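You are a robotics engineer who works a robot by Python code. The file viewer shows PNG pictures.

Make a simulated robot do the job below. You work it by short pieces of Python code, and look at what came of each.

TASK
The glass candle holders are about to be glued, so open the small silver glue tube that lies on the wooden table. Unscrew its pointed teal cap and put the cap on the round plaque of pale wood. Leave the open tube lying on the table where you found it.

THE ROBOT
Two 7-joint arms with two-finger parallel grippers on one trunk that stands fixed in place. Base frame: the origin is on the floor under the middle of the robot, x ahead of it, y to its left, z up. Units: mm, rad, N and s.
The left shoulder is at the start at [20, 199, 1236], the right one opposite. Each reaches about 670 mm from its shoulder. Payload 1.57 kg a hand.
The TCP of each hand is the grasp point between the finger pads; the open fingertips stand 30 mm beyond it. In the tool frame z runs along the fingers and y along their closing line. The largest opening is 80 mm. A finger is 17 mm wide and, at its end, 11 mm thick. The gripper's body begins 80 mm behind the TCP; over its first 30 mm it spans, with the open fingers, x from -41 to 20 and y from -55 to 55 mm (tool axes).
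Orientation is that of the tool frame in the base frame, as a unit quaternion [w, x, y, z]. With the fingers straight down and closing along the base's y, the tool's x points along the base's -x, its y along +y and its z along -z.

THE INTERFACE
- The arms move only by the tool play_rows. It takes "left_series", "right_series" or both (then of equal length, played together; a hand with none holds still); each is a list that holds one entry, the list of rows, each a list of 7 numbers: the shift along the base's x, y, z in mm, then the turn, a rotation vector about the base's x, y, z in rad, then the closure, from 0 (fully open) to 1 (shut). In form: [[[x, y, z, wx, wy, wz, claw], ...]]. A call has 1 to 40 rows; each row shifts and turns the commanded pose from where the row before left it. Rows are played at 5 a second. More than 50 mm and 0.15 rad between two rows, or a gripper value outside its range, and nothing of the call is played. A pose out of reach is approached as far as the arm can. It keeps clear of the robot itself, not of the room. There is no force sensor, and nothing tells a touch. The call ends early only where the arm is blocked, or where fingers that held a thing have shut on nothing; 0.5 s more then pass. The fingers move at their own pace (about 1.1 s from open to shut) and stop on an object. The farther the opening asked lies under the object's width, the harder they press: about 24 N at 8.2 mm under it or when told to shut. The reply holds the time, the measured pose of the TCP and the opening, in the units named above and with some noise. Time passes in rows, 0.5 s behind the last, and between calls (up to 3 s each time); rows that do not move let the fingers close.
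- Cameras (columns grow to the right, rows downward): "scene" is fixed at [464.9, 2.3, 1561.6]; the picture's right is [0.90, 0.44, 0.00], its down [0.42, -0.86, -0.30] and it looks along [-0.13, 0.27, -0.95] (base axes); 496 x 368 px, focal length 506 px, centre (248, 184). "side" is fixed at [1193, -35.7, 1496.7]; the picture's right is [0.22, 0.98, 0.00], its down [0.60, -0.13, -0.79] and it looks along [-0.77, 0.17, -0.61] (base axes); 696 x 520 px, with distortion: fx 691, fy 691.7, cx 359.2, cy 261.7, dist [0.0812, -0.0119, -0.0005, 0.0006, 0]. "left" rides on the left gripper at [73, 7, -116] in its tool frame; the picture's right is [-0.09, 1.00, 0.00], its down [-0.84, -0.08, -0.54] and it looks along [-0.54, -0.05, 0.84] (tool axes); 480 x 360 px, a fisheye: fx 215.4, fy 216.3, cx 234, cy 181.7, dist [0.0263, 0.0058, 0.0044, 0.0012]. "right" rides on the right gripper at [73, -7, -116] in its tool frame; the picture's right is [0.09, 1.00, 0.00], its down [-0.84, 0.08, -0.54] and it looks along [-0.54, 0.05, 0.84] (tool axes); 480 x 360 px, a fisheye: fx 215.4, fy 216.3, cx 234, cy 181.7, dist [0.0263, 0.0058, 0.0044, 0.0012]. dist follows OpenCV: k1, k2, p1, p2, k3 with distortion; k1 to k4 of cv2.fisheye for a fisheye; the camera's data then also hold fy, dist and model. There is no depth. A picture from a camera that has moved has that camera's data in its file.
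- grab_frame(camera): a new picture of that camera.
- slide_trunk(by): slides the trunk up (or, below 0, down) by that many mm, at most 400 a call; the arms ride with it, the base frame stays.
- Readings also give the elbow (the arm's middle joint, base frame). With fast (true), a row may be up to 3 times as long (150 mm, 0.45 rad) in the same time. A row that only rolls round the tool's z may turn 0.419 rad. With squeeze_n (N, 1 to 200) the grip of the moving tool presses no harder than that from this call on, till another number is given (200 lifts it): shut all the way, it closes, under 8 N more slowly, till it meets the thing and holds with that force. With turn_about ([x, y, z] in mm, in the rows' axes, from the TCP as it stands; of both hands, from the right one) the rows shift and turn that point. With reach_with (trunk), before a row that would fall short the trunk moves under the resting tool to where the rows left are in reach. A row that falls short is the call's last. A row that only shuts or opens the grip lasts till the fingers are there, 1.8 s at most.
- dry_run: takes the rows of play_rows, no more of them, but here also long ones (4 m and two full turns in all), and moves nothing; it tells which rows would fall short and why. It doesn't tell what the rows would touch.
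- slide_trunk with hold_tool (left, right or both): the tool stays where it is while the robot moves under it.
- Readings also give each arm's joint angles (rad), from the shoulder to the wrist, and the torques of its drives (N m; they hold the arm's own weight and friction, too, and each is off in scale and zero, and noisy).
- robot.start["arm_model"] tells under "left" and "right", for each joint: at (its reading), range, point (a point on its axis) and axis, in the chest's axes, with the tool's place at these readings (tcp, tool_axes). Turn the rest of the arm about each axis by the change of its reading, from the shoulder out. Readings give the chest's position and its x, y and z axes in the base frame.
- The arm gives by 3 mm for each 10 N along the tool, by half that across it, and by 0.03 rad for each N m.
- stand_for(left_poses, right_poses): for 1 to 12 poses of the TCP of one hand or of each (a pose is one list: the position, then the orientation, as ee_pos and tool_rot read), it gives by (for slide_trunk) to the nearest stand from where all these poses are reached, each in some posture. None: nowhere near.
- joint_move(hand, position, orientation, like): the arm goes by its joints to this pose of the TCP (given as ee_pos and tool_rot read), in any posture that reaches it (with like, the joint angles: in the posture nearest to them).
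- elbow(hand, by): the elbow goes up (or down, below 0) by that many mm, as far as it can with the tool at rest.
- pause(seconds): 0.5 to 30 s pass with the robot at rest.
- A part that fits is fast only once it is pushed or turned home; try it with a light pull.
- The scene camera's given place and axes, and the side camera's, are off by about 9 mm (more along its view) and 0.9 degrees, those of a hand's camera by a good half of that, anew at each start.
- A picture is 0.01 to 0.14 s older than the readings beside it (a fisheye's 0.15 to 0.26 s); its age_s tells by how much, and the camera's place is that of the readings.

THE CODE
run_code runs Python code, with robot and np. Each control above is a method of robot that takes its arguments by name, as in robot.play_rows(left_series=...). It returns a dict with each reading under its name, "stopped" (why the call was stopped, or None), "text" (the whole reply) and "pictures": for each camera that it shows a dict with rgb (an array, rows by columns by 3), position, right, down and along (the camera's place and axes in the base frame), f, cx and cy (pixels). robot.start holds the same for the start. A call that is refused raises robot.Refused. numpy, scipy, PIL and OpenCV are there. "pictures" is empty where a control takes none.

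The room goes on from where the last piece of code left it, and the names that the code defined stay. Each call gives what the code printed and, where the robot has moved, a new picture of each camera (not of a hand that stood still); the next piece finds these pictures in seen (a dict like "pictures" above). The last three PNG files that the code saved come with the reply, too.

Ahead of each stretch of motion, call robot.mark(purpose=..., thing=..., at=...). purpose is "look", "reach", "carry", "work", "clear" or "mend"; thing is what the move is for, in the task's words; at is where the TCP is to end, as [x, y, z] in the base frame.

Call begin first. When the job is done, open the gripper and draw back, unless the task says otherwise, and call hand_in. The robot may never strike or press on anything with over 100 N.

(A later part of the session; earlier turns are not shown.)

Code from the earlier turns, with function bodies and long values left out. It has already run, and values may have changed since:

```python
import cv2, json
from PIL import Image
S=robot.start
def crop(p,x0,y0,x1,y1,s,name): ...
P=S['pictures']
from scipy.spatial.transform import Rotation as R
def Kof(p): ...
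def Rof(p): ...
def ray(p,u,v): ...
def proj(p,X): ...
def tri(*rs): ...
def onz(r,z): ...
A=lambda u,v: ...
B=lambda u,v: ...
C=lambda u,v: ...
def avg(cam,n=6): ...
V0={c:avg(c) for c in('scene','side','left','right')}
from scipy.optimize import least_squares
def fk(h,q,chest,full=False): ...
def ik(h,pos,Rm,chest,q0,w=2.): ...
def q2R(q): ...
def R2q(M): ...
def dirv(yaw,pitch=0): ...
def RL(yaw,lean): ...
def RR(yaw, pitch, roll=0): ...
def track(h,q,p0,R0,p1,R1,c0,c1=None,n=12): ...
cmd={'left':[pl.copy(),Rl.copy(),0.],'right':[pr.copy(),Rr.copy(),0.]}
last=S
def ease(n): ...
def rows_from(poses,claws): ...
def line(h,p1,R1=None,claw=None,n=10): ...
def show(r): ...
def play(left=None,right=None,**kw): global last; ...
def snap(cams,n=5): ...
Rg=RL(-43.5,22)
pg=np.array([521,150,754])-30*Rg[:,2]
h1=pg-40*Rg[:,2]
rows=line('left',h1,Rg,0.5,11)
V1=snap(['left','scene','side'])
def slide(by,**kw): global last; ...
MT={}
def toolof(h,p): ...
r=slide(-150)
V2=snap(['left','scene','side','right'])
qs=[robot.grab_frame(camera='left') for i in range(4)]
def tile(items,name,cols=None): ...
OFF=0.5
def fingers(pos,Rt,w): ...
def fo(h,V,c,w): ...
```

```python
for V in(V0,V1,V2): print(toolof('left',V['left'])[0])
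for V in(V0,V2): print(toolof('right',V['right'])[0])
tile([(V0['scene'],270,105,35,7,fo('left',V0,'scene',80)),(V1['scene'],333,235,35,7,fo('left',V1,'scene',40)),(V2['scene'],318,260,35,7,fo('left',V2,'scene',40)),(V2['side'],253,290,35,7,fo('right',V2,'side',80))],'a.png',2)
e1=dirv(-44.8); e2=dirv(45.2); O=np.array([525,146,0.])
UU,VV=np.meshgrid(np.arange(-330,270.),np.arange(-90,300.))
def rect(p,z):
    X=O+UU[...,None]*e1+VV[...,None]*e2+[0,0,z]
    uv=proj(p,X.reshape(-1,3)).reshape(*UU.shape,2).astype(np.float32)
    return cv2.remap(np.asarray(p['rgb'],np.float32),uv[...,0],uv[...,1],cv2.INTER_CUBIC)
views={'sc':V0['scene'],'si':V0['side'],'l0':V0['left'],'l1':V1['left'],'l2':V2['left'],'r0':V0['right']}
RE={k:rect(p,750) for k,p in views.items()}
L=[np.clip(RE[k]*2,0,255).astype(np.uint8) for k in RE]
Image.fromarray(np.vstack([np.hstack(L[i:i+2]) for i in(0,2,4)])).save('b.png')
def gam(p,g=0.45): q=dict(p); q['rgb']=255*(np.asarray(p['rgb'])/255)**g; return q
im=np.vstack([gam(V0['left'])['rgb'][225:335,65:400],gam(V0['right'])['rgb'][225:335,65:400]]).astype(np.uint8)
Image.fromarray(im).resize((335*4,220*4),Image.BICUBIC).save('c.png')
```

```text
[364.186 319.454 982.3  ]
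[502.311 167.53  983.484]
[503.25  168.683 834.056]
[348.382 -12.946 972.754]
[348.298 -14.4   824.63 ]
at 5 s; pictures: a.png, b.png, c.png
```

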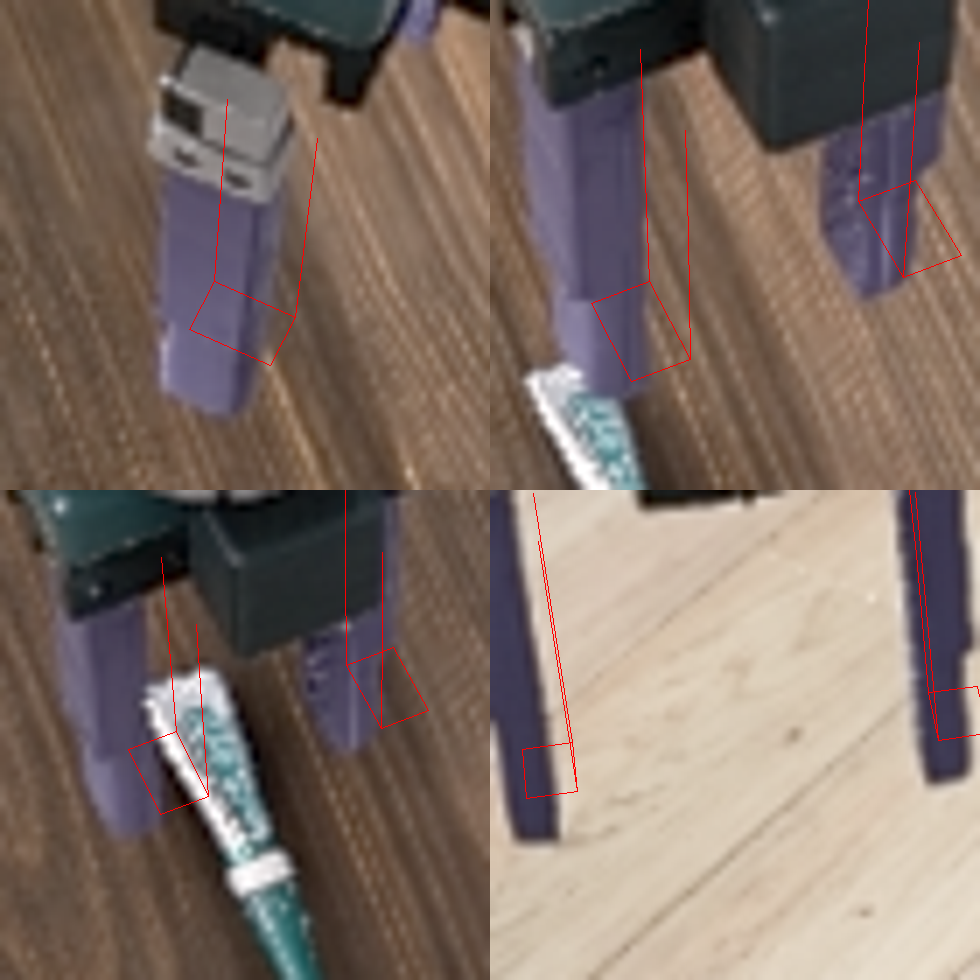

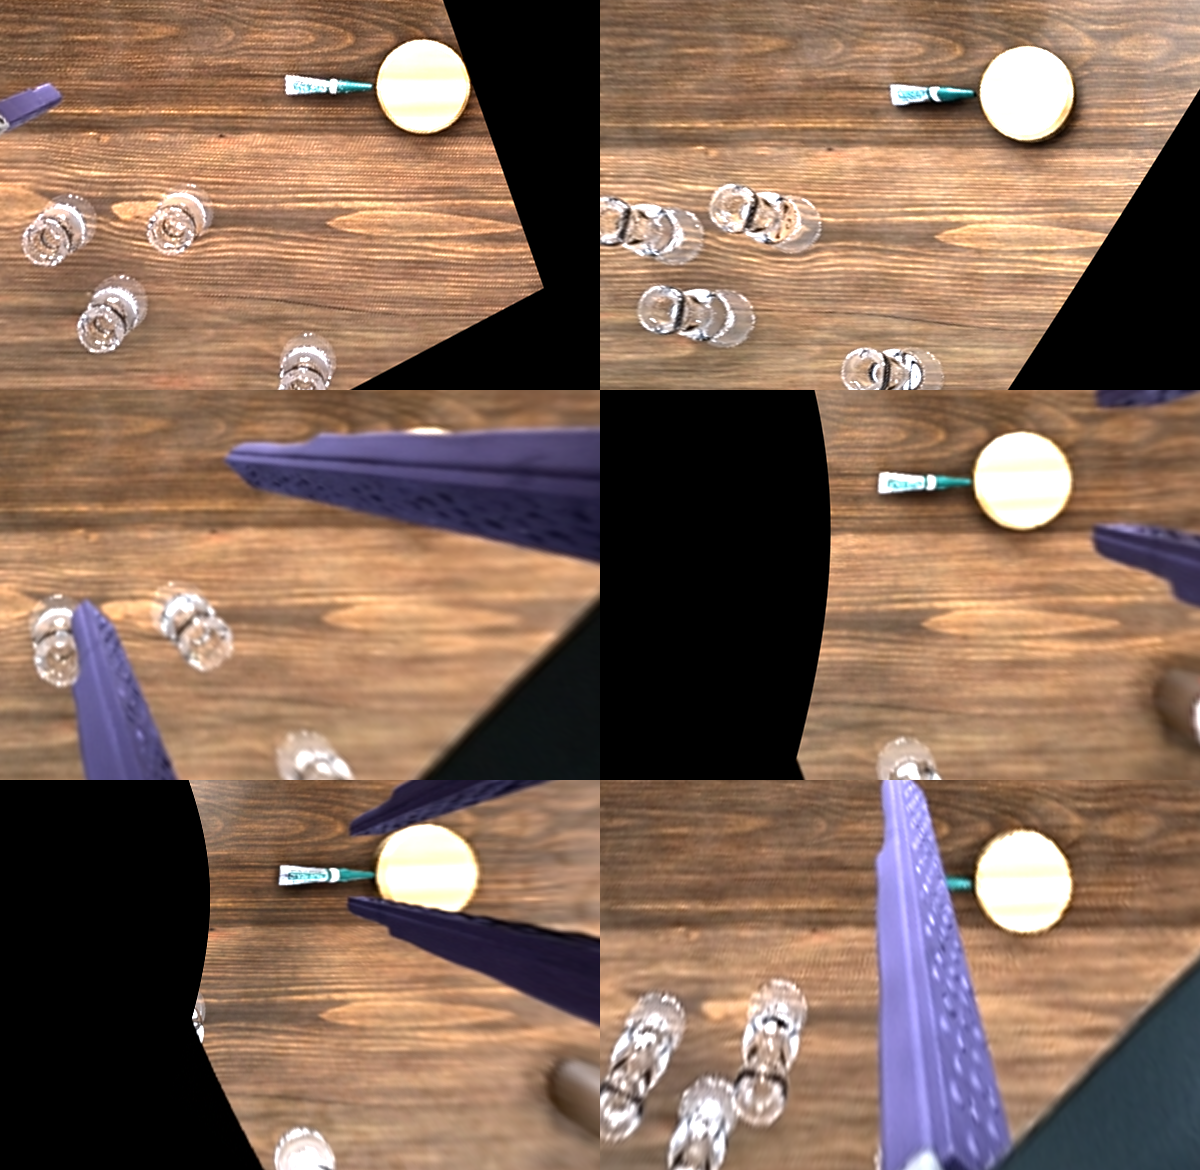

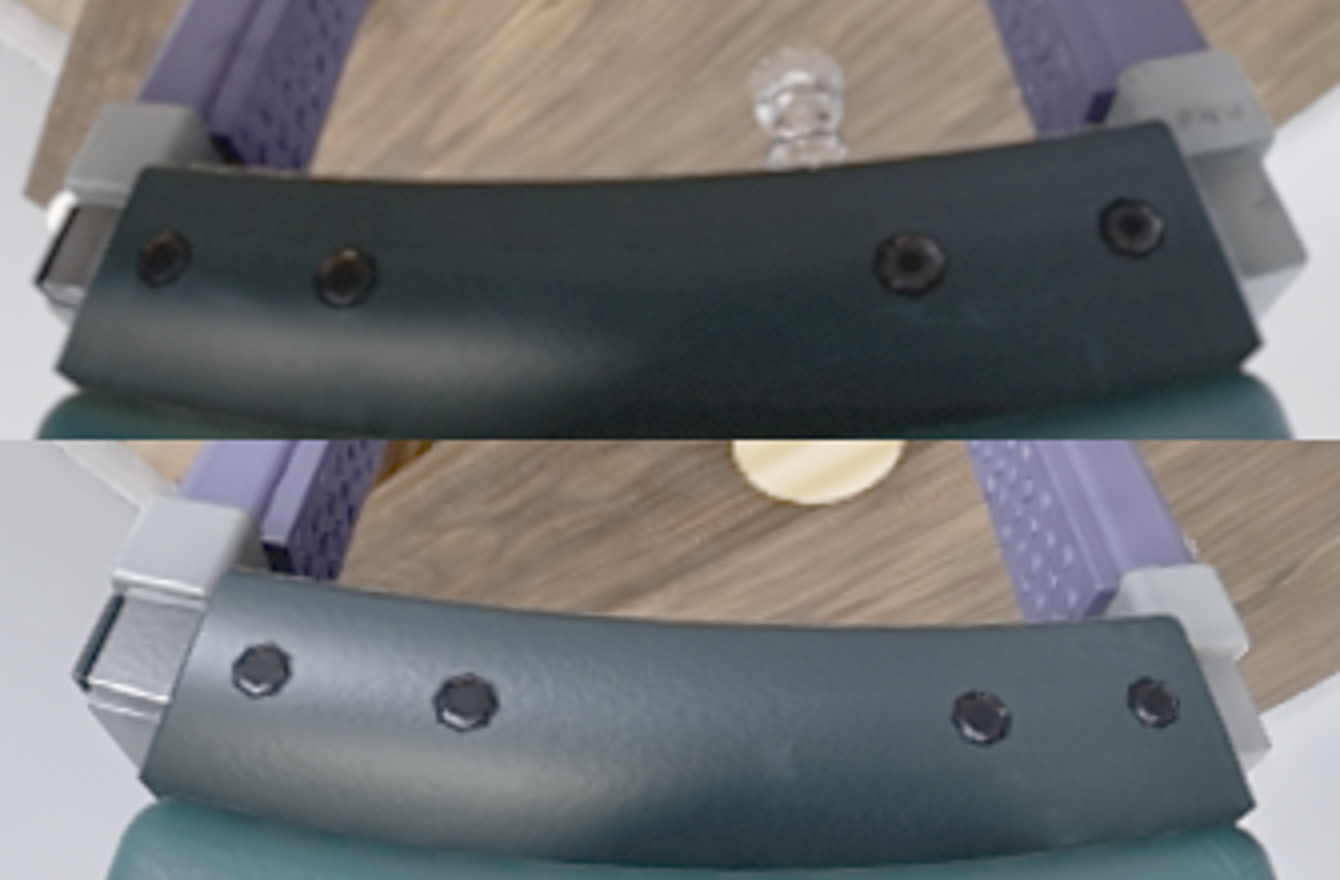

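```python
VS={0:V0,1:V1,2:V2}
px=lambda x0,y0,s,u,v: np.array([x0+u/s-.5,y0+v/s-.5])
# observations of known tool points: (view, cam, hand, tool point, pixel, sigma)
OB=[(0,'left','left',(8.5,-40,30),px(144,141,10,318,82),.7),(0,'left','left',(-8.5,-40,30),px(144,141,10,355,268),.9),
(0,'left','left',(8.5,40,30),px(271,131,10,133,86),.7),(0,'left','left',(-8.5,40,30),px(271,131,10,128,280),.9),
(0,'right','right',(8.5,-40,30),px(151,136,10,340,95),.7),(0,'right','right',(-8.5,-40,30),px(151,136,10,343,292),.9),
(0,'right','right',(8.5,40,30),px(276,146,10,150,82),.7),(0,'right','right',(-8.5,40,30),px(276,146,10,108,277),.9),
(2,'left','left',(8.5,-20,30),px(160,70,7,287,535),.7),(2,'left','left',(-8.5,-20,30),px(160,70,7,310,675),.9),(2,'left','left',(8.5,20,30),px(160,70,7,685,500),.7),(2,'left','left',(-8.5,20,30),px(160,70,7,682,642),.9),
(0,'side','left',(-8.5,-40,30),px(426,128,6,95,422),.6),(0,'side','left',(-8.5,40,30),px(426,128,6,402,383),.6),
(0,'side','right',(-8.5,-40,30),px(201,158,6,93,406),.6),(0,'side','right',(-8.5,40,30),px(201,158,6,434,364),.6),
(1,'side','left',(-8.5,-20,30),px(353,203,6,112,331),.8),(1,'side','left',(-8.5,20,30),px(353,203,6,284,394),.8),
(2,'side','left',(-8.5,-20,30),px(350,283,6,123,352),.8),(2,'side','left',(-8.5,20,30),px(350,283,6,284,416),.8),
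(2,'side','right',(-8.5,-40,30),px(218,255,7,71,351),.6),(2,'side','right',(-8.5,40,30),px(218,255,7,435,295),.6),
(1,'scene','left',(-8.5,20,30),px(298,200,7,372,301),.8),(1,'scene','left',(8.5,20,30),px(298,200,7,330,230),.8),(1,'scene','left',(-8.5,-20,30),px(298,200,7,158,388),.8),
(2,'scene','left',(-8.5,20,30),px(283,225,7,340,266),.8),(2,'scene','left',(8.5,20,30),px(283,225,7,308,205),.8),(2,'scene','left',(-8.5,-20,30),px(283,225,7,163,335),.8),
(0,'scene','left',(-8.5,-50,30),px(235,70,7,238,420),1.5)]
BOLT={'left':[px(65,225,4,*a) for a in[(164,258),(346,276),(911,263),(1133,227),(143,168),(1165,120),(56,368),(1264,343)]],
      'right':[px(65,225,4,a[0],a[1]-440) for a in[(262,670),(466,702),(981,717),(1155,702),(226,570),(1180,616),(140,775),(1256,806)]]}
TP={(i,h):toolof(h,VS[i][h]) for i in VS for h in('left','right') if h in VS[i]}
CAMS=['scene','side','left','right']
def unpack(x):
    d={c:x[6*i:6*i+6] for i,c in enumerate(CAMS)}; d['z']=750+x[24]; d['b']=x[25:35]
    for j,k in enumerate(TP): d[k]=x[35+6*j:41+6*j]
    return d
def tool(d,i,h):
    p,Rt=TP[(i,h)] if (i,h) in TP else toolof(h,VS[i][h]); e=d.get((i,h),np.zeros(6)); return p+e[:3],R.from_rotvec(e[3:]/1000).as_matrix()@Rt
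def camt(d,c,pose=(np.zeros(3),np.eye(3)),img=None):
    e=d[c]; q=dict(img or V0[c]); M=pose[1]@MT[c][1]@R.from_rotvec(e[3:]/1000).as_matrix()
    q['position']=pose[0]+pose[1]@(MT[c][0]+e[:3]); q['right'],q['down'],q['along']=M.T; return q
def cam(d,i,c):
    if c in MT: return camt(d,c,tool(d,i,c),VS[i][c])
    e=d[c]; q=dict(VS[i][c]); M=Rof(q)@R.from_rotvec(e[3:]/1000).as_matrix(); q['position']=q['position']+e[:3]; q['right'],q['down'],q['along']=M.T; return q
def nrm(p,uv):
    K=Kof(p); pt=np.array(uv,float)[None]
    if p.get('model')=='fisheye': n=cv2.fisheye.undistortPoints(pt,K,np.array(p['dist'],float))[0]
    else: n=cv2.undistortPoints(pt.reshape(-1,1,2),K,np.array(p.get('dist',np.zeros(5)),float))[:,0]
    return np.c_[n,np.ones(len(n))]
MA=[]
def res(x):
    d=unpack(x); r=[]
    for c in CAMS: r+=[d[c][:3]/(3 if c in MT else 7),d[c][3:]/(6 if c in MT else 10)]
    for k in TP: r+=[d[k][:3]/.8,d[k][3:]/2.5]
    r+=[[x[24]/30],d['b']/20]; Cc={}
    def cc(i,c):
        if (i,c) not in Cc: Cc[(i,c)]=cam(d,i,c)
        return Cc[(i,c)]
    for i,c,h,X,uv,s in OB:
        p,Rt=tool(d,i,h); r.append((proj(cc(i,c),p+Rt@X)[0]-uv)/s)
    b=d['b']+[20,-92,38,20,20,-82,42,20,-100,42]
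    Xb=np.array([[b[0],-b[2],b[1]],[b[0],-b[3],b[1]],[b[0],b[3],b[1]],[b[0],b[2],b[1]],[b[4],-b[6],b[5]],[b[4],b[6],b[5]],[b[4],-b[6],b[8]],[b[4],b[6],b[8]]])
    for c in MT: r.append((proj(camt(d,c),Xb)-BOLT[c]).ravel()/.7)
    for ka,kb,na,nb,W in MA:
        def g(k,n):
            p=cc(*k); D=n@Rof(p).T; X=p['position']+D*((d['z']-p['position'][2])/D[:,2:]); return np.c_[X@e1,X@e2]
        r.append(np.einsum('nij,nj->ni',W,g(ka,na)-g(kb,nb)).ravel())
    return np.concatenate(r)
def match(d,pairs,sr):
    out=[];F={}
    for k in {a for p in pairs for a in p}:
        im=rect(cam(d,*k),d['z']); g=np.log(np.clip(im.mean(2),1,None)+5)
        bl=cv2.GaussianBlur(im,(0,0),1)
        ok=(bl[...,0]>bl[...,2]*1.2)&(bl[...,0]>bl[...,1]*1.08)&(bl.mean(2)<135)&(bl.mean(2)>15)
        F[k]=((cv2.GaussianBlur(g,(0,0),1.5)-cv2.GaussianBlur(g,(0,0),5)).astype(np.float32),cv2.erode(ok.astype(np.uint8),np.ones((13,13)))>0)
    for ka,kb in pairs:
        (fa,ma),(fb,mb)=F[ka],F[kb]; A_=[];B_=[];W=[]; hu,hv=24,14
        for v in range(hv+sr,UU.shape[0]-hv-sr,16):
            for u in range(hu+sr,UU.shape[1]-hu-sr,24):
                if not(ma[v-hv:v+hv+1,u-hu:u+hu+1].all() and mb[v-hv:v+hv+1,u-hu:u+hu+1].all()): continue
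                m=cv2.matchTemplate(fb[v-hv-sr:v+hv+sr+1,u-hu-sr:u+hu+sr+1],fa[v-hv:v+hv+1,u-hu:u+hu+1],cv2.TM_CCOEFF_NORMED)
                j,i=np.unravel_index(m.argmax(),m.shape)
                if m.max()<.8 or min(i,j)==0 or max(i,j)==2*sr: continue
                n=m[j-1:j+2,i-1:i+2]; gr=np.array([n[1,2]-n[1,0],n[2,1]-n[0,1]])/2; hxy=(n[2,2]+n[0,0]-n[0,2]-n[2,0])/4
                H=-np.array([[n[1,2]+n[1,0]-2*n[1,1],hxy],[hxy,n[2,1]+n[0,1]-2*n[1,1]]]); w,Vv=np.linalg.eigh(H)
                if w.min()<=1e-4: continue
                s=np.linalg.solve(H,gr)+[i-sr,j-sr]
                X=O+UU[v,u]*e1+VV[v,u]*e2+[0,0,d['z']]; A_.append(X);B_.append(X+s[0]*e1+s[1]*e2); W.append((Vv*np.sqrt(w/(1.02-m.max()))*2.0)@Vv.T)
        if len(A_)>2:
            pa,pb=cam(d,*ka),cam(d,*kb); out.append((ka,kb,nrm(pa,proj(pa,np.array(A_))),nrm(pb,proj(pb,np.array(B_))),np.array(W)))
    print([len(o[2]) for o in out]); return out
x=np.zeros(35+6*len(TP))
fit=least_squares(res,x,loss='soft_l1'); x=fit.x; D=unpack(x); print({c:D[c] for c in CAMS},fit.cost)
pairs=[((0,'scene'),(0,'side')),((0,'scene'),(0,'left')),((0,'scene'),(1,'left')),((0,'scene'),(2,'left')),((0,'scene'),(0,'right')),((1,'left'),(2,'left')),((0,'side'),(2,'left')),((0,'side'),(0,'left')),((0,'side'),(0,'right'))]
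for sr in(12,5):
    MA=match(D,pairs,sr); fit=least_squares(res,x,loss='soft_l1'); x=fit.x; D=unpack(x)
    sd=np.sqrt(np.diag(np.linalg.inv(fit.jac.T@fit.jac))); print('z',D['z'],sd[24],'rms',np.sqrt(np.mean(fit.fun**2)))
for k in D: print(k,D[k])
print(sd[:24].reshape(4,6))
```

```text
{'scene': array([ 1.54 ,  1.258,  4.036,  6.36 ,  7.244, -1.307]), 'side': array([5.308, 0.995, 6.184, 7.362, 3.033, 4.611]), 'left': array([-4.508,  1.189,  3.121, -6.759,  5.132,  0.742]), 'right': array([ 0.119, -2.176, -0.022,  3.236, -1.901,  0.267])} 18.419366950308625
[195, 150, 113, 106, 82, 132, 90, 152, 106]
z 750.2396626673615 0.751378175363437 rms 0.3559682109661828
[215, 168, 125, 115, 104, 141, 104, 165, 139]
z 750.3005275906322 0.7669385988220987 rms 0.35392422732569356
scene [-3.352 -9.239 13.869 13.904 17.071  4.802]
side [ 3.668 -4.322  3.887  8.841  7.903  4.167]
left [-3.459  0.464  1.992 -9.026  9.338 -1.997]
right [ 0.857 -1.638 -0.912  0.711 -4.077 -0.092]
z 750.3005275906322
b [ 0.551  2.879 -5.368 -2.117  0.13   0.911 -3.425 -0.     1.152  0.   ]
(0, 'left') [ 0.594 -1.238 -0.55  -1.052 -0.6    0.246]
(0, 'right') [ 1.184  0.674  0.167 -1.059 -0.369  0.275]
(1, 'left') [-1.064  0.725 -0.124  0.527  1.598  2.096]
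(2, 'left') [-1.269 -1.793  0.535 -1.224 -0.45  -1.649]
(2, 'right') [ 0.178  0.582 -0.162  0.281 -0.038  0.143]
[[1.11  1.01  2.122 0.901 1.139 2.341]
 [2.476 2.205 1.918 0.411 1.978 1.523]
 [0.369 0.343 0.538 1.532 2.196 1.926]
 [0.418 0.369 0.569 2.085 2.397 2.221]]
at 5 s; pictures: none, as the robot has not moved
```

```python
sc,si,l1,l2,r0=cam(D,0,'scene'),cam(D,0,'side'),cam(D,1,'left'),cam(D,2,'left'),cam(D,0,'right')
A=lambda u,v: ray(sc,*px(280,238,8,u,v)); B=lambda u,v: ray(si,*px(300,345,8,u,v)); L2=lambda u,v: ray(l2,*px(160,70,7,u,v)); L1=lambda u,v: ray(l1,*px(120,20,4,u,v))
pts={'tip':(A(395,520),B(543,410),L2(545,620),L1(452,276)),'cr1':(A(186,125),B(738,98),L2(437,117),L1(411,63)),'cr2':(A(270,98),B(824,148),L2(601,97),L1(470,56))}
for k,v in pts.items(): print(k,tri(*v))
def rect2(p,O,a,b,ur,vr,s):
    U,V=np.meshgrid((np.arange((ur[1]-ur[0])*s)+.5)/s+ur[0],(np.arange((vr[1]-vr[0])*s)+.5)/s+vr[0])
    X=O+U[...,None]*a+V[...,None]*b; uv=proj(p,X.reshape(-1,3)).reshape(*U.shape,2).astype(np.float32)
    im=np.clip(cv2.remap(np.asarray(p['rgb'],np.float32),uv[...,0],uv[...,1],cv2.INTER_CUBIC),0,255); im=(255*(im/255)**.65).astype(np.uint8)
    for u in range(int(np.ceil(ur[0]/5))*5,ur[1],5):
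        for v in range(int(np.ceil(vr[0]/5))*5,vr[1],5): cv2.circle(im,(int((u-ur[0])*s),int((v-vr[0])*s)),2 if v==0 else 1,(255,0,0),-1)
        if u%10==0: cv2.putText(im,str(u),(int((u-ur[0])*s)-8,12),0,.45,(255,255,0),1)
    return im
def sil(p,O,a,ur=(-60,45),vr=(-13,13),s=10):
    b=np.cross(a,O-p['position']); b/=np.linalg.norm(b); return rect2(p,O,a,b,ur,vr,s)
tipX=tri(*pts['tip'])[0]; crX=(tri(*pts['cr1'])[0]+tri(*pts['cr2'])[0])/2
ax=(tipX-crX); print(np.linalg.norm(ax)); ax/=np.linalg.norm(ax); print(ax,np.degrees(np.arctan2(ax[1],ax[0])))
O2=tipX-35*ax; print(O2)
Image.fromarray(np.vstack([sil(p,O2,ax) for p in(l2,l1,sc,si)])).save('a.png')
Image.fromarray(np.vstack([np.hstack([rect2(p,np.array([590,81,760.]),e1,e2,(-55,55),(-55,55),5) for p in pp_]) for pp_ in((sc,si),(l1,r0))])).save('b.png')
```

```text
tip (array([556.34 , 120.988, 759.339]), [0.4, 0.5, 0.2, 0.1])
cr1 (array([487.661, 175.841, 756.282]), [0.1, 0.1, 0.2, 0.2])
cr2 (array([501.337, 189.48 , 753.302]), [0.4, 0.7, 0.4, 0.9])
87.45571078002838
[ 0.707 -0.705  0.052] -44.922389443580144
[531.591 145.669 757.519]
at 5 s; pictures: a.png, b.png
```

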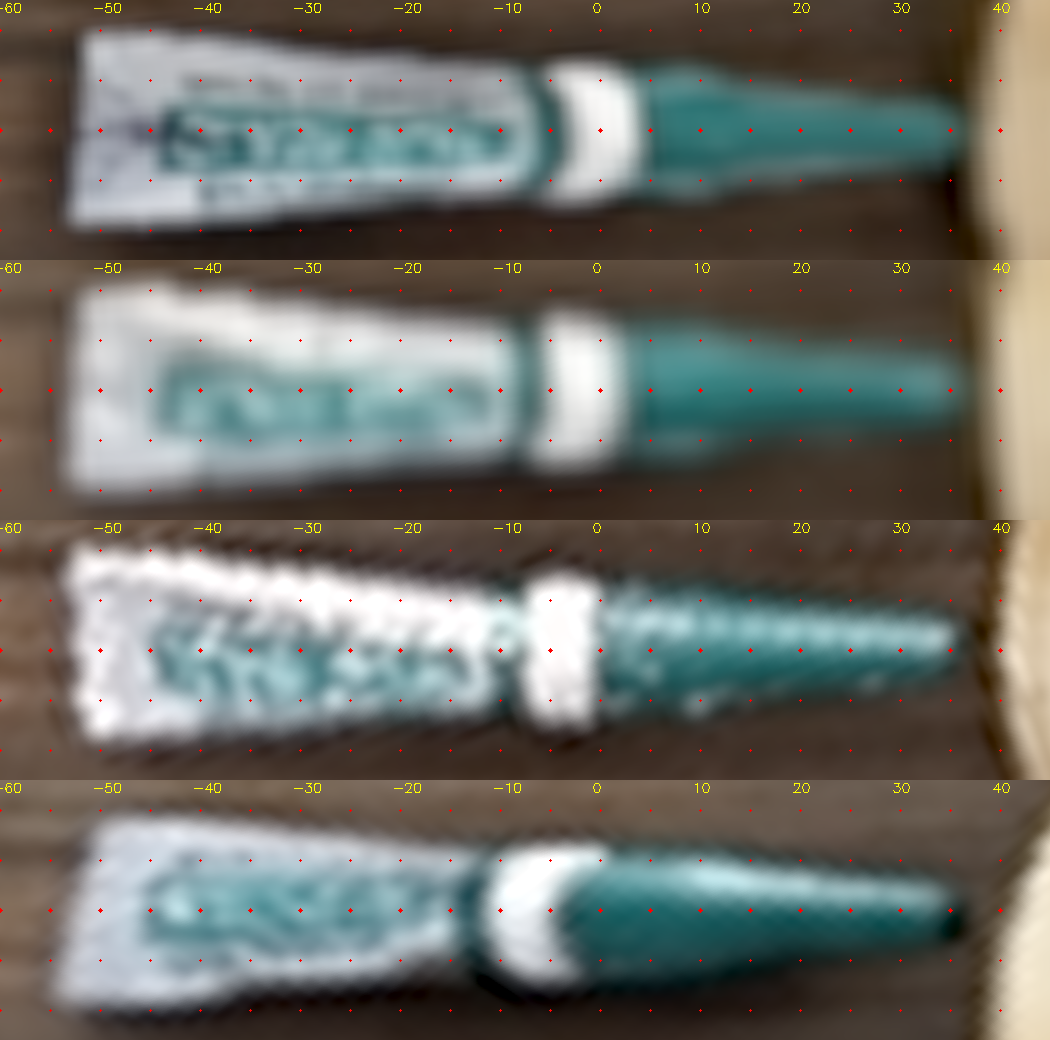

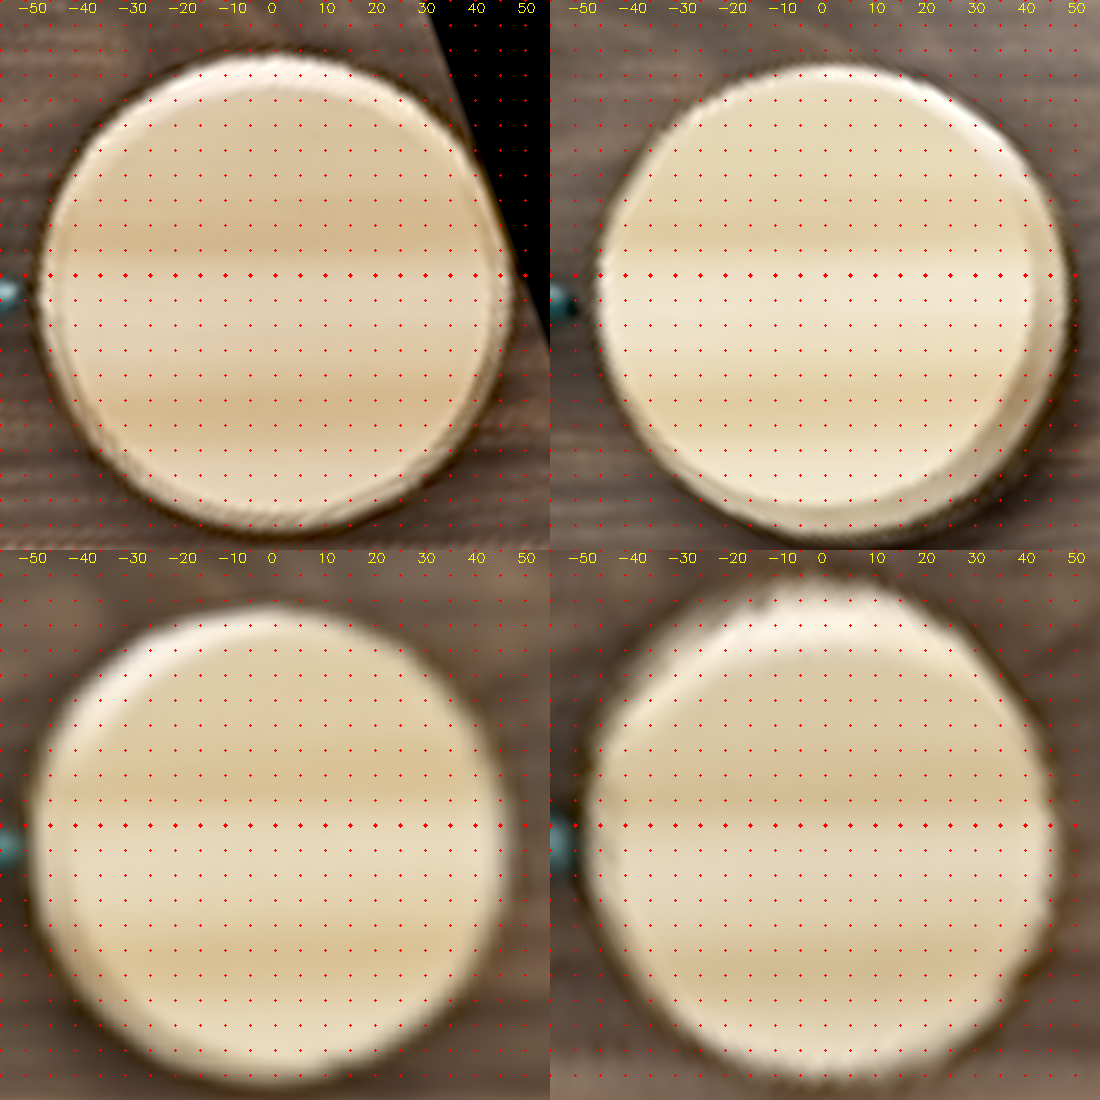

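```python
PLQ=np.array([592.8,84.5,762.])
cmd['left'][0],cmd['left'][1]=tool(D,2,'left'); cmd['right'][0],cmd['right'][1]=tool(D,2,'right')
Rg=RL(-44.9,22); tipc=O2-11*ax; tipc[2]=750.2+1.0+8.5*np.sin(np.radians(22)); pg=tipc-30*Rg[:,2]
print(cmd['left'][0],pg)
rows=line('left',pg-8*Rg[:,2],Rg,0.62,7)
d=robot.dry_run(left_series=[line('left',pg,Rg,0.62,7)]); print(d['text'])
if 'every row' in d['text']:
    robot.mark(purpose='reach',thing='silver glue tube',at=[float(v) for v in pg])
    r=play(left=rows); VS[3]=V3=snap(['left','scene','side']); print(toolof('left',V3['left'])[0])
    crop(V3['left'],170,90,300,220,7,'a.png')
```

```text
[501.982 166.89  834.591] [515.852 161.359 782.2  ]
every row is in reach
t 6.8 stopped None chest [-0.4, 0.5, 1085.3]
left [513.5, 165.4, 788.7] cmd [513.729 163.475 789.617] rot err [-0.     0.003 -0.005] w 30.1 
   q [1.119, 0.291, -0.81, 0.677, 1.047, -1.26, -0.609] tq [10.92, -0.07, 2.28, 2.28, 0.31, 0.34, 0.02] elb [240.0, 249.0, 1001.7]
right [348.5, -12.5, 823.4] cmd [348.475 -13.818 824.468] rot err [-0.002  0.001  0.002] w 79.7 
   q [1.208, 0.145, -1.285, 1.431, -1.963, 1.735, -1.939] tq [11.59, -0.92, 4.62, 1.64, -0.01, 0.06, 0.0] elb [248.5, -207.2, 1007.2]
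[513.989 166.923 788.398]
at 7 s; pictures: scene, left, side, a.png
```

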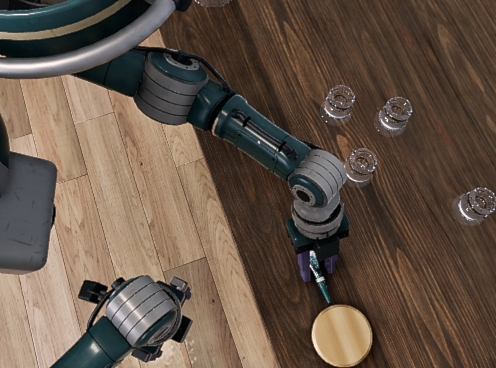

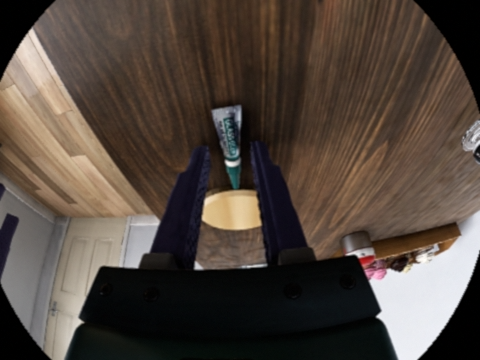

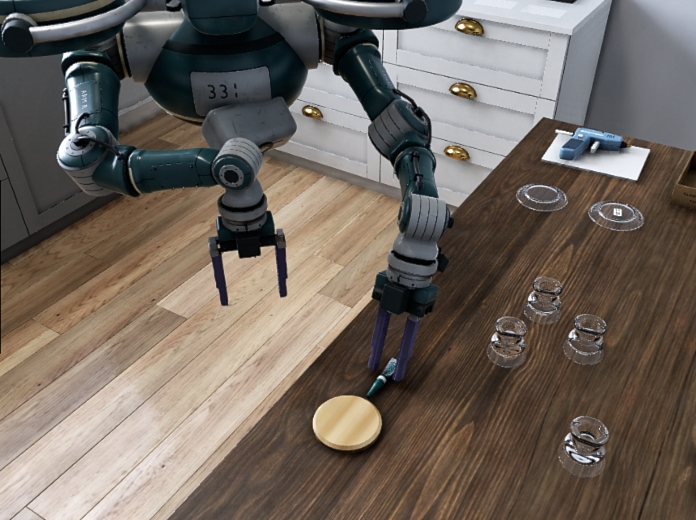

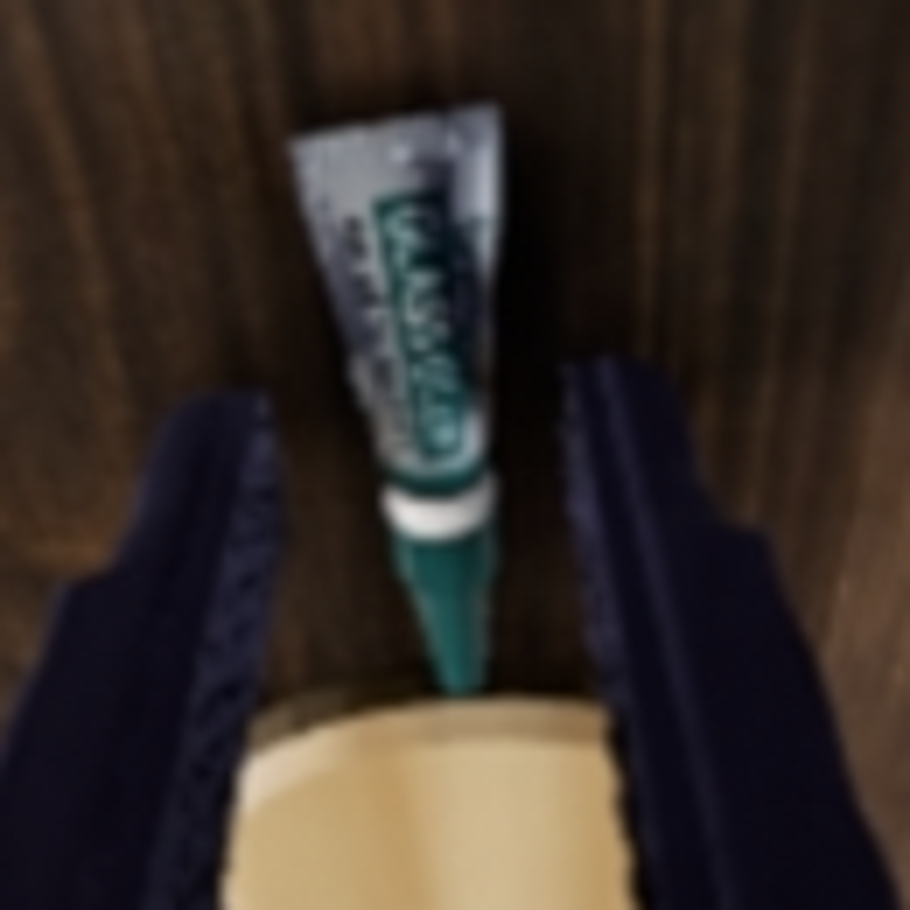

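```python
def addview(i,h):
    global x,D
    if (i,h) not in TP: TP[(i,h)]=toolof(h,VS[i][h]); x=np.r_[x,np.zeros(6)]; D=unpack(x)
def refit():
    global x,D,fit,sd
    fit=least_squares(res,x,loss='soft_l1'); x=fit.x; D=unpack(x)
    sd=np.sqrt(np.diag(np.linalg.inv(fit.jac.T@fit.jac))); print('z',D['z'],sd[24],'rms',np.sqrt(np.mean(fit.fun**2)))
addview(3,'left')
pairs+=[((2,'left'),(3,'left')),((0,'scene'),(3,'left')),((1,'left'),(3,'left'))]
for sr in(7,4): MA=match(D,pairs,sr); refit()
for c in CAMS: print(c,D[c])
p3,R3=tool(D,3,'left'); print(p3,R.from_matrix(R3@Rg.T).as_rotvec())
sc,si,l1,l2,l3=cam(D,0,'scene'),cam(D,0,'side'),cam(D,1,'left'),cam(D,2,'left'),cam(D,3,'left')
L3=lambda u,v: ray(l3,*px(170,90,7,u,v))
pts={'tip':(A(395,520),B(543,410),L2(545,620),L1(452,276),L3(461,693)),'cr1':(A(186,125),B(738,98),L2(437,117),L1(411,63),L3(290,140)),'cr2':(A(270,98),B(824,148),L2(601,97),L1(470,56),L3(501,100))}
for k,v in pts.items(): print(k,tri(*v))
tipX=tri(*pts['tip'])[0]; crX=(tri(*pts['cr1'])[0]+tri(*pts['cr2'])[0])/2; ax=(tipX-crX)/np.linalg.norm(tipX-crX); O2=tipX-35*ax
print('tube base in tool',R3.T@(O2-p3),R3.T@ax,'low corner',p3+R3@[8.5,0,30])
```

```text
[206, 163, 125, 115, 92, 138, 99, 161, 126, 136, 85, 117]
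z 749.909045265121 0.6483395064876658 rms 0.3628413783061433
[219, 171, 132, 113, 103, 146, 101, 164, 138, 139, 91, 123]
z 749.8898327668558 0.6481136767056315 rms 0.3509188683283701
scene [-3.103 -8.634 14.757 13.58  17.042  4.585]
side [ 5.173 -3.834  4.621  8.828  7.721  4.019]
left [-3.348  0.312  1.815 -9.257 10.321 -2.725]
right [ 0.913 -1.566 -1.079  0.803 -4.167 -0.234]
[513.431 164.382 789.178] [-0.001  0.003  0.   ]
tip (array([556.904, 121.556, 759.281]), [0.5, 0.6, 0.0, 0.3, 0.5])
cr1 (array([488.145, 176.496, 756.021]), [0.2, 0.1, 0.1, 0.3, 0.3])
cr2 (array([501.801, 190.192, 752.922]), [0.5, 0.7, 0.3, 0.9, 0.2])
tube base in tool [-12.315   0.473  39.251] [-0.947 -0.001  0.322] low corner [515.706 161.973 758.174]
at 7 s; pictures: none, as the robot has not moved
```

```python
cmd['left'][0]=p3.copy()
tipc=O2-11*ax; tipc[2]=750+1.1+8.5*np.sin(np.radians(22)); pg=tipc-30*Rg[:,2]; print(pg-p3)
TUBE0=(O2.copy(),ax.copy())
robot.mark(purpose='reach',thing='silver glue tube',at=[float(v) for v in pg])
r=play(left=line('left',pg,None,None,3)+[[0,0,0,0,0,0,1.]],squeeze_n=22)
VS[4]=V4=snap(['left','scene','side']); print(toolof('left',V4['left'])[0])
crop(V4['left'],170,90,300,220,7,'a.png'); crop(V4['side'],350,330,430,410,10,'b.png')
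```

```text
[ 2.998 -2.453 -7.079]
t 8.7 stopped None chest [-0.4, 0.5, 1085.3]
left [518.0, 162.7, 782.4] cmd [516.428 161.929 782.1  ] rot err [-0.     0.003 -0.005] w 12.4 
   q [1.14, 0.246, -0.808, 0.574, 1.047, -1.223, -0.658] tq [10.39, 0.62, 1.87, 2.47, 0.24, 0.28, 0.05] elb [242.9, 238.0, 1004.3]
right [349.5, -12.1, 822.6] cmd [348.475 -13.818 824.468] rot err [-0.002  0.001  0.002] w 79.7 
   q [1.208, 0.145, -1.285, 1.431, -1.963, 1.735, -1.939] tq [12.12, -0.99, 4.63, 1.61, 0.04, 0.06, 0.0] elb [248.5, -207.2, 1007.2]
[515.811 162.273 782.66 ]
at 9 s; pictures: scene, left, side, a.png, b.png
```

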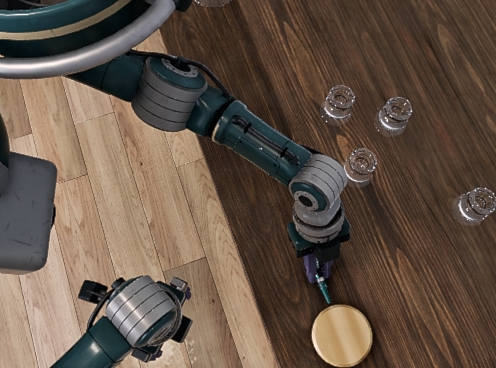

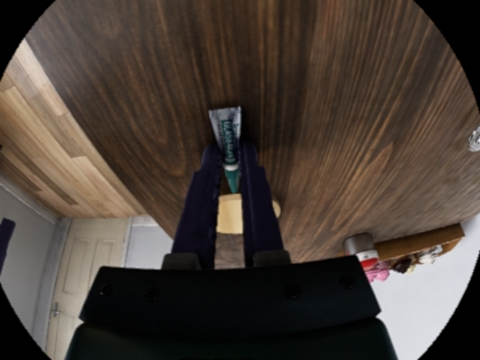

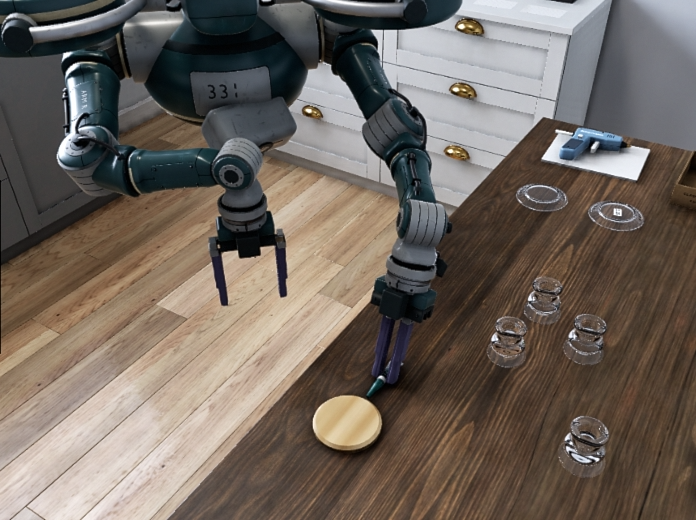

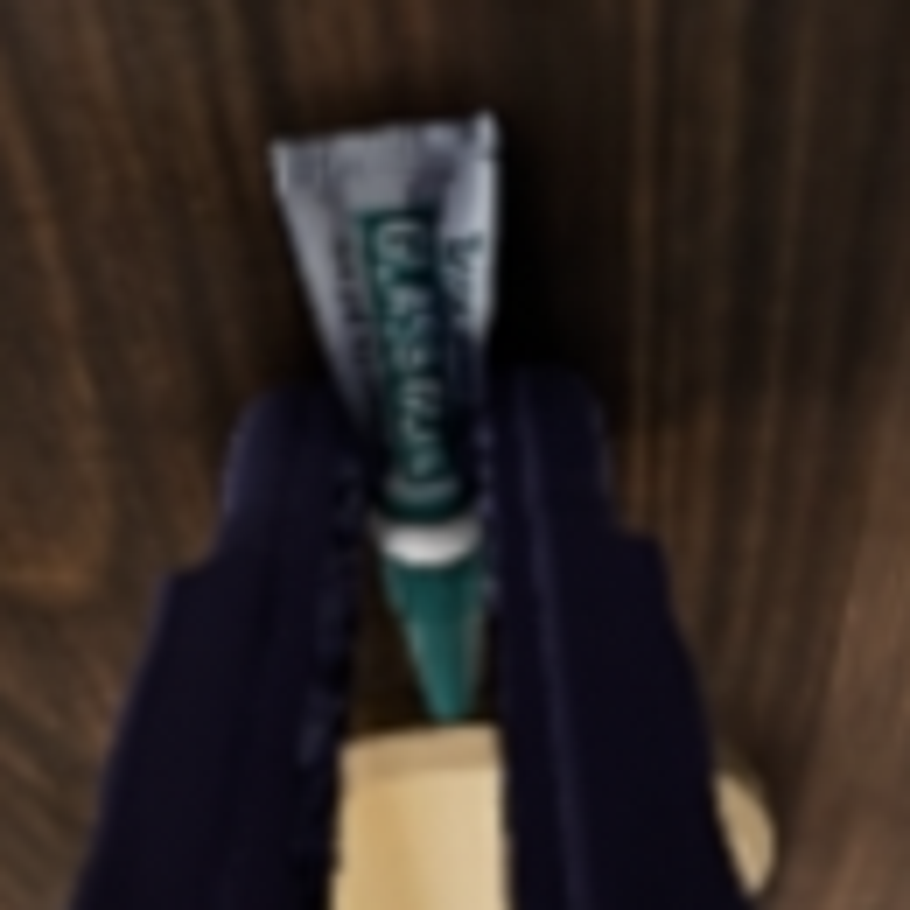

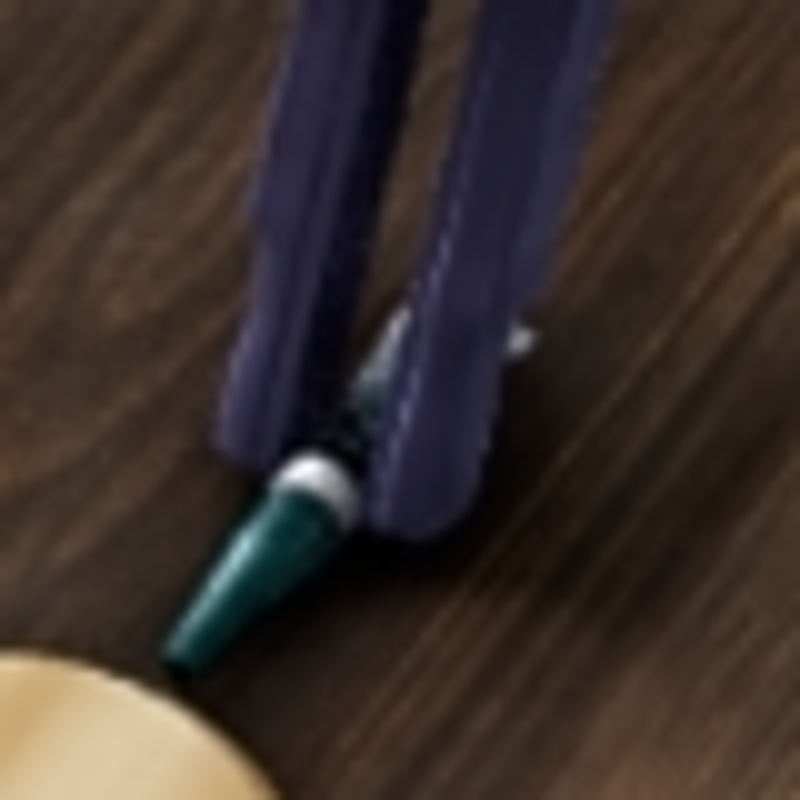

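```python
lc=camt(D,'left')
def ony(r,y=0): o,d=r; return o+d*(y-o[1])/d[1]
for nm,X,uv in(('tip',tipX,(446,721)),('cr1',tri(*pts['cr1'])[0],(272,145)),('cr2',tri(*pts['cr2'])[0],(495,113))):
    print(nm,Rg.T@(X-pg),proj(lc,Rg.T@(X-pg)),px(170,90,7,*uv))
l4=camt(D,'left',(pg,Rg),V4['left'])
print(tri(ray(l4,*px(170,90,7,446,721)),ray(si,*px(350,330,10,180,665))),tri(ray(l4,*px(170,90,7,495,113)),ray(si,*px(350,330,10,537,335))))
baseL=Rg.T@(O2-pg); axL=Rg.T@ax; print(baseL,axL)
Rh=RL(-93,44); ph=np.array([422,198,875.])-30*Rh[:,2]
baseW=ph+Rh@baseL; axW=Rh@axL; print(baseW,axW)
yawR=np.degrees(np.arctan2(-axW[1],-axW[0])); pitR=np.degrees(np.arcsin(-axW[2])); print(yawR,pitR)
ch=np.array(last['chest position'])
track('left',np.array(last['left_joint angles']),pg,Rg,ph,Rh,ch)
pu=baseW+axW*(30+55)
qr=track('right',np.array(last['right_joint angles']),*cmd['right'][:2],pu,RR(yawR,pitR,-90),ch)
qr=track('right',qr,pu,RR(yawR,pitR,-90),baseW+axW*32,RR(yawR,pitR,-90),ch)
def bez(Ps,s):
    Ps=[np.array(p,float) for p in Ps]
    while len(Ps)>1: Ps=[a+(b-a)*s for a,b in zip(Ps[:-1],Ps[1:])]
    return Ps[0]
def slerp(R0,R1,s): return R.from_rotvec(R.from_matrix(R1@R0.T).as_rotvec()*s).as_matrix()@R0
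def trap(n,k=3):
    v=np.minimum(np.minimum(np.arange(1,n+1),np.arange(n,0,-1)),k).astype(float); return np.r_[0,np.cumsum(v)/v.sum()]
Rz=lambda a: R.from_euler('z',a).as_matrix()
nL=14
Lrows=rows_from([(bez([pg,pg+[-8,8,70],ph],s),slerp(Rg,Rh,s**1.3)) for s in ease(nL)],[1.]*nL)
p0,R0=cmd['right'][:2]; Ru=RR(yawR,pitR,-90); nR=18; W1=1.8
Rrows=rows_from([(p0+(pu-p0)*s,slerp(R0,Ru,s)@Rz(W1*t)) for s,t in zip(trap(nR,4),np.linspace(0,1,nR+1))],[.6]*nR)
Lrows+= [[0,0,0,0,0,0,1.]]*(nR-nL)
print(max(np.linalg.norm(w[3:6]) for w in Lrows),max(np.linalg.norm(w[3:6]) for w in Rrows))
def roll(z,ang,n,claw,adv=0): return [list(map(float,np.r_[z*adv*s,z*ang*s,claw])) for s in np.diff(trap(n,2))]
print(robot.dry_run(left_series=[Lrows+[[0,0,0,0,0,0,1.]]*10],right_series=[Rrows+roll(Ru[:,2],3.3,10,.6)])['text'])
```

```text
tip [-44.458  -0.027  42.573] [[234.739 192.139]] [233.214 192.5  ]
cr1 [37.878 -9.647 12.823] [[208.335 111.052]] [208.357 110.214]
cr2 [39.035  9.695 15.698] [[240.271 105.204]] [240.214 105.643]
(array([556.731, 121.269, 759.032]), [1.1, 1.1]) (array([501.882, 190.305, 753.292]), [0.2, 0.2])
[-11.336  -0.006  31.263] [-0.946 -0.001  0.323]
[421.521 188.981 881.966] [-0.048 -0.904  0.425]
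86.96346127858611 -25.146895057714982
left [ 1.136  0.614 -0.57   0.793  1.577 -1.822 -1.525] err 0.0 elbow [ 214.  326. 1019.] wrist [ 431.  364. 1048.]
right [ 0.964  0.086 -0.768  1.161 -1.596  1.096 -2.504] err 0.0 elbow [ 227. -201.  964.] wrist [ 407.  -78. 1007.]
right [ 0.995 -0.097 -0.797  0.903 -1.614  1.012 -2.624] err 0.0 elbow [ 228. -157.  972.] wrist [410. -30. 985.]
0.1073996084859322 0.12750372647341476
every row is in reach
at 9 s; pictures: scene, side
```

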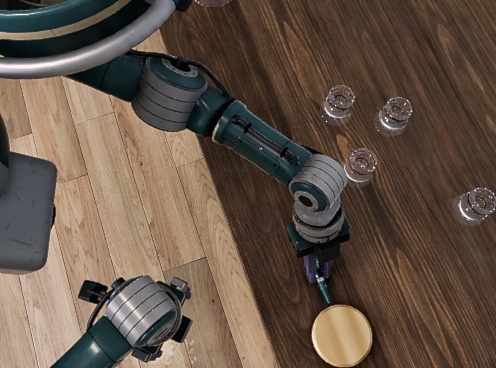

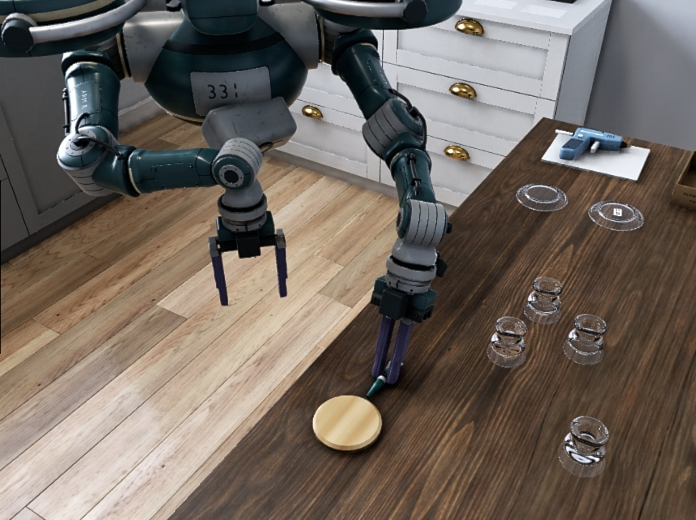

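```python
W1=2.1
Rrows=rows_from([(p0+(pu-p0)*s,slerp(R0,Ru,s)@Rz(W1*t)) for s,t in zip(trap(nR,4),np.linspace(0,1,nR+1))],[.65]*nR)
print(max(np.linalg.norm(w[3:6]) for w in Rrows))
robot.mark(purpose='carry',thing='silver glue tube',at=[float(v) for v in ph])
r=play(left=Lrows,right=Rrows)
VS[5]=V5=snap(CAMS); print(toolof('left',V5['left'])[0],toolof('right',V5['right'])[0])
crop(V5['left'],170,90,300,220,7,'a.png'); crop(V5['right'],180,80,310,210,7,'b.png')
```

```text
0.14128936449145785
t 12.8 stopped None chest [0.2, -1.0, 1085.8]
left [423.1, 217.4, 897.7] cmd [423.091 218.811 896.58 ] rot err [ 0.001 -0.     0.002] w 12.4 
   q [1.127, 0.609, -0.541, 0.803, 1.555, -1.833, -1.518] tq [9.28, 1.65, 2.36, 2.3, 0.65, 0.04, 0.05] elb [214.7, 325.4, 1018.4]
right [417.2, 115.2, 916.1] cmd [417.445 112.145 918.086] rot err [-0.003 -0.002  0.005] w 27.8 
   q [0.911, 0.003, -0.621, 1.14, -1.737, 1.19, -0.426] tq [13.06, -1.8, 2.76, 3.54, 0.46, -0.65, -0.02] elb [221.6, -182.6, 956.0]
[423.237 218.506 896.769] [417.026 114.312 916.709]
at 13 s; pictures: scene, right, left, side, a.png, b.png
```

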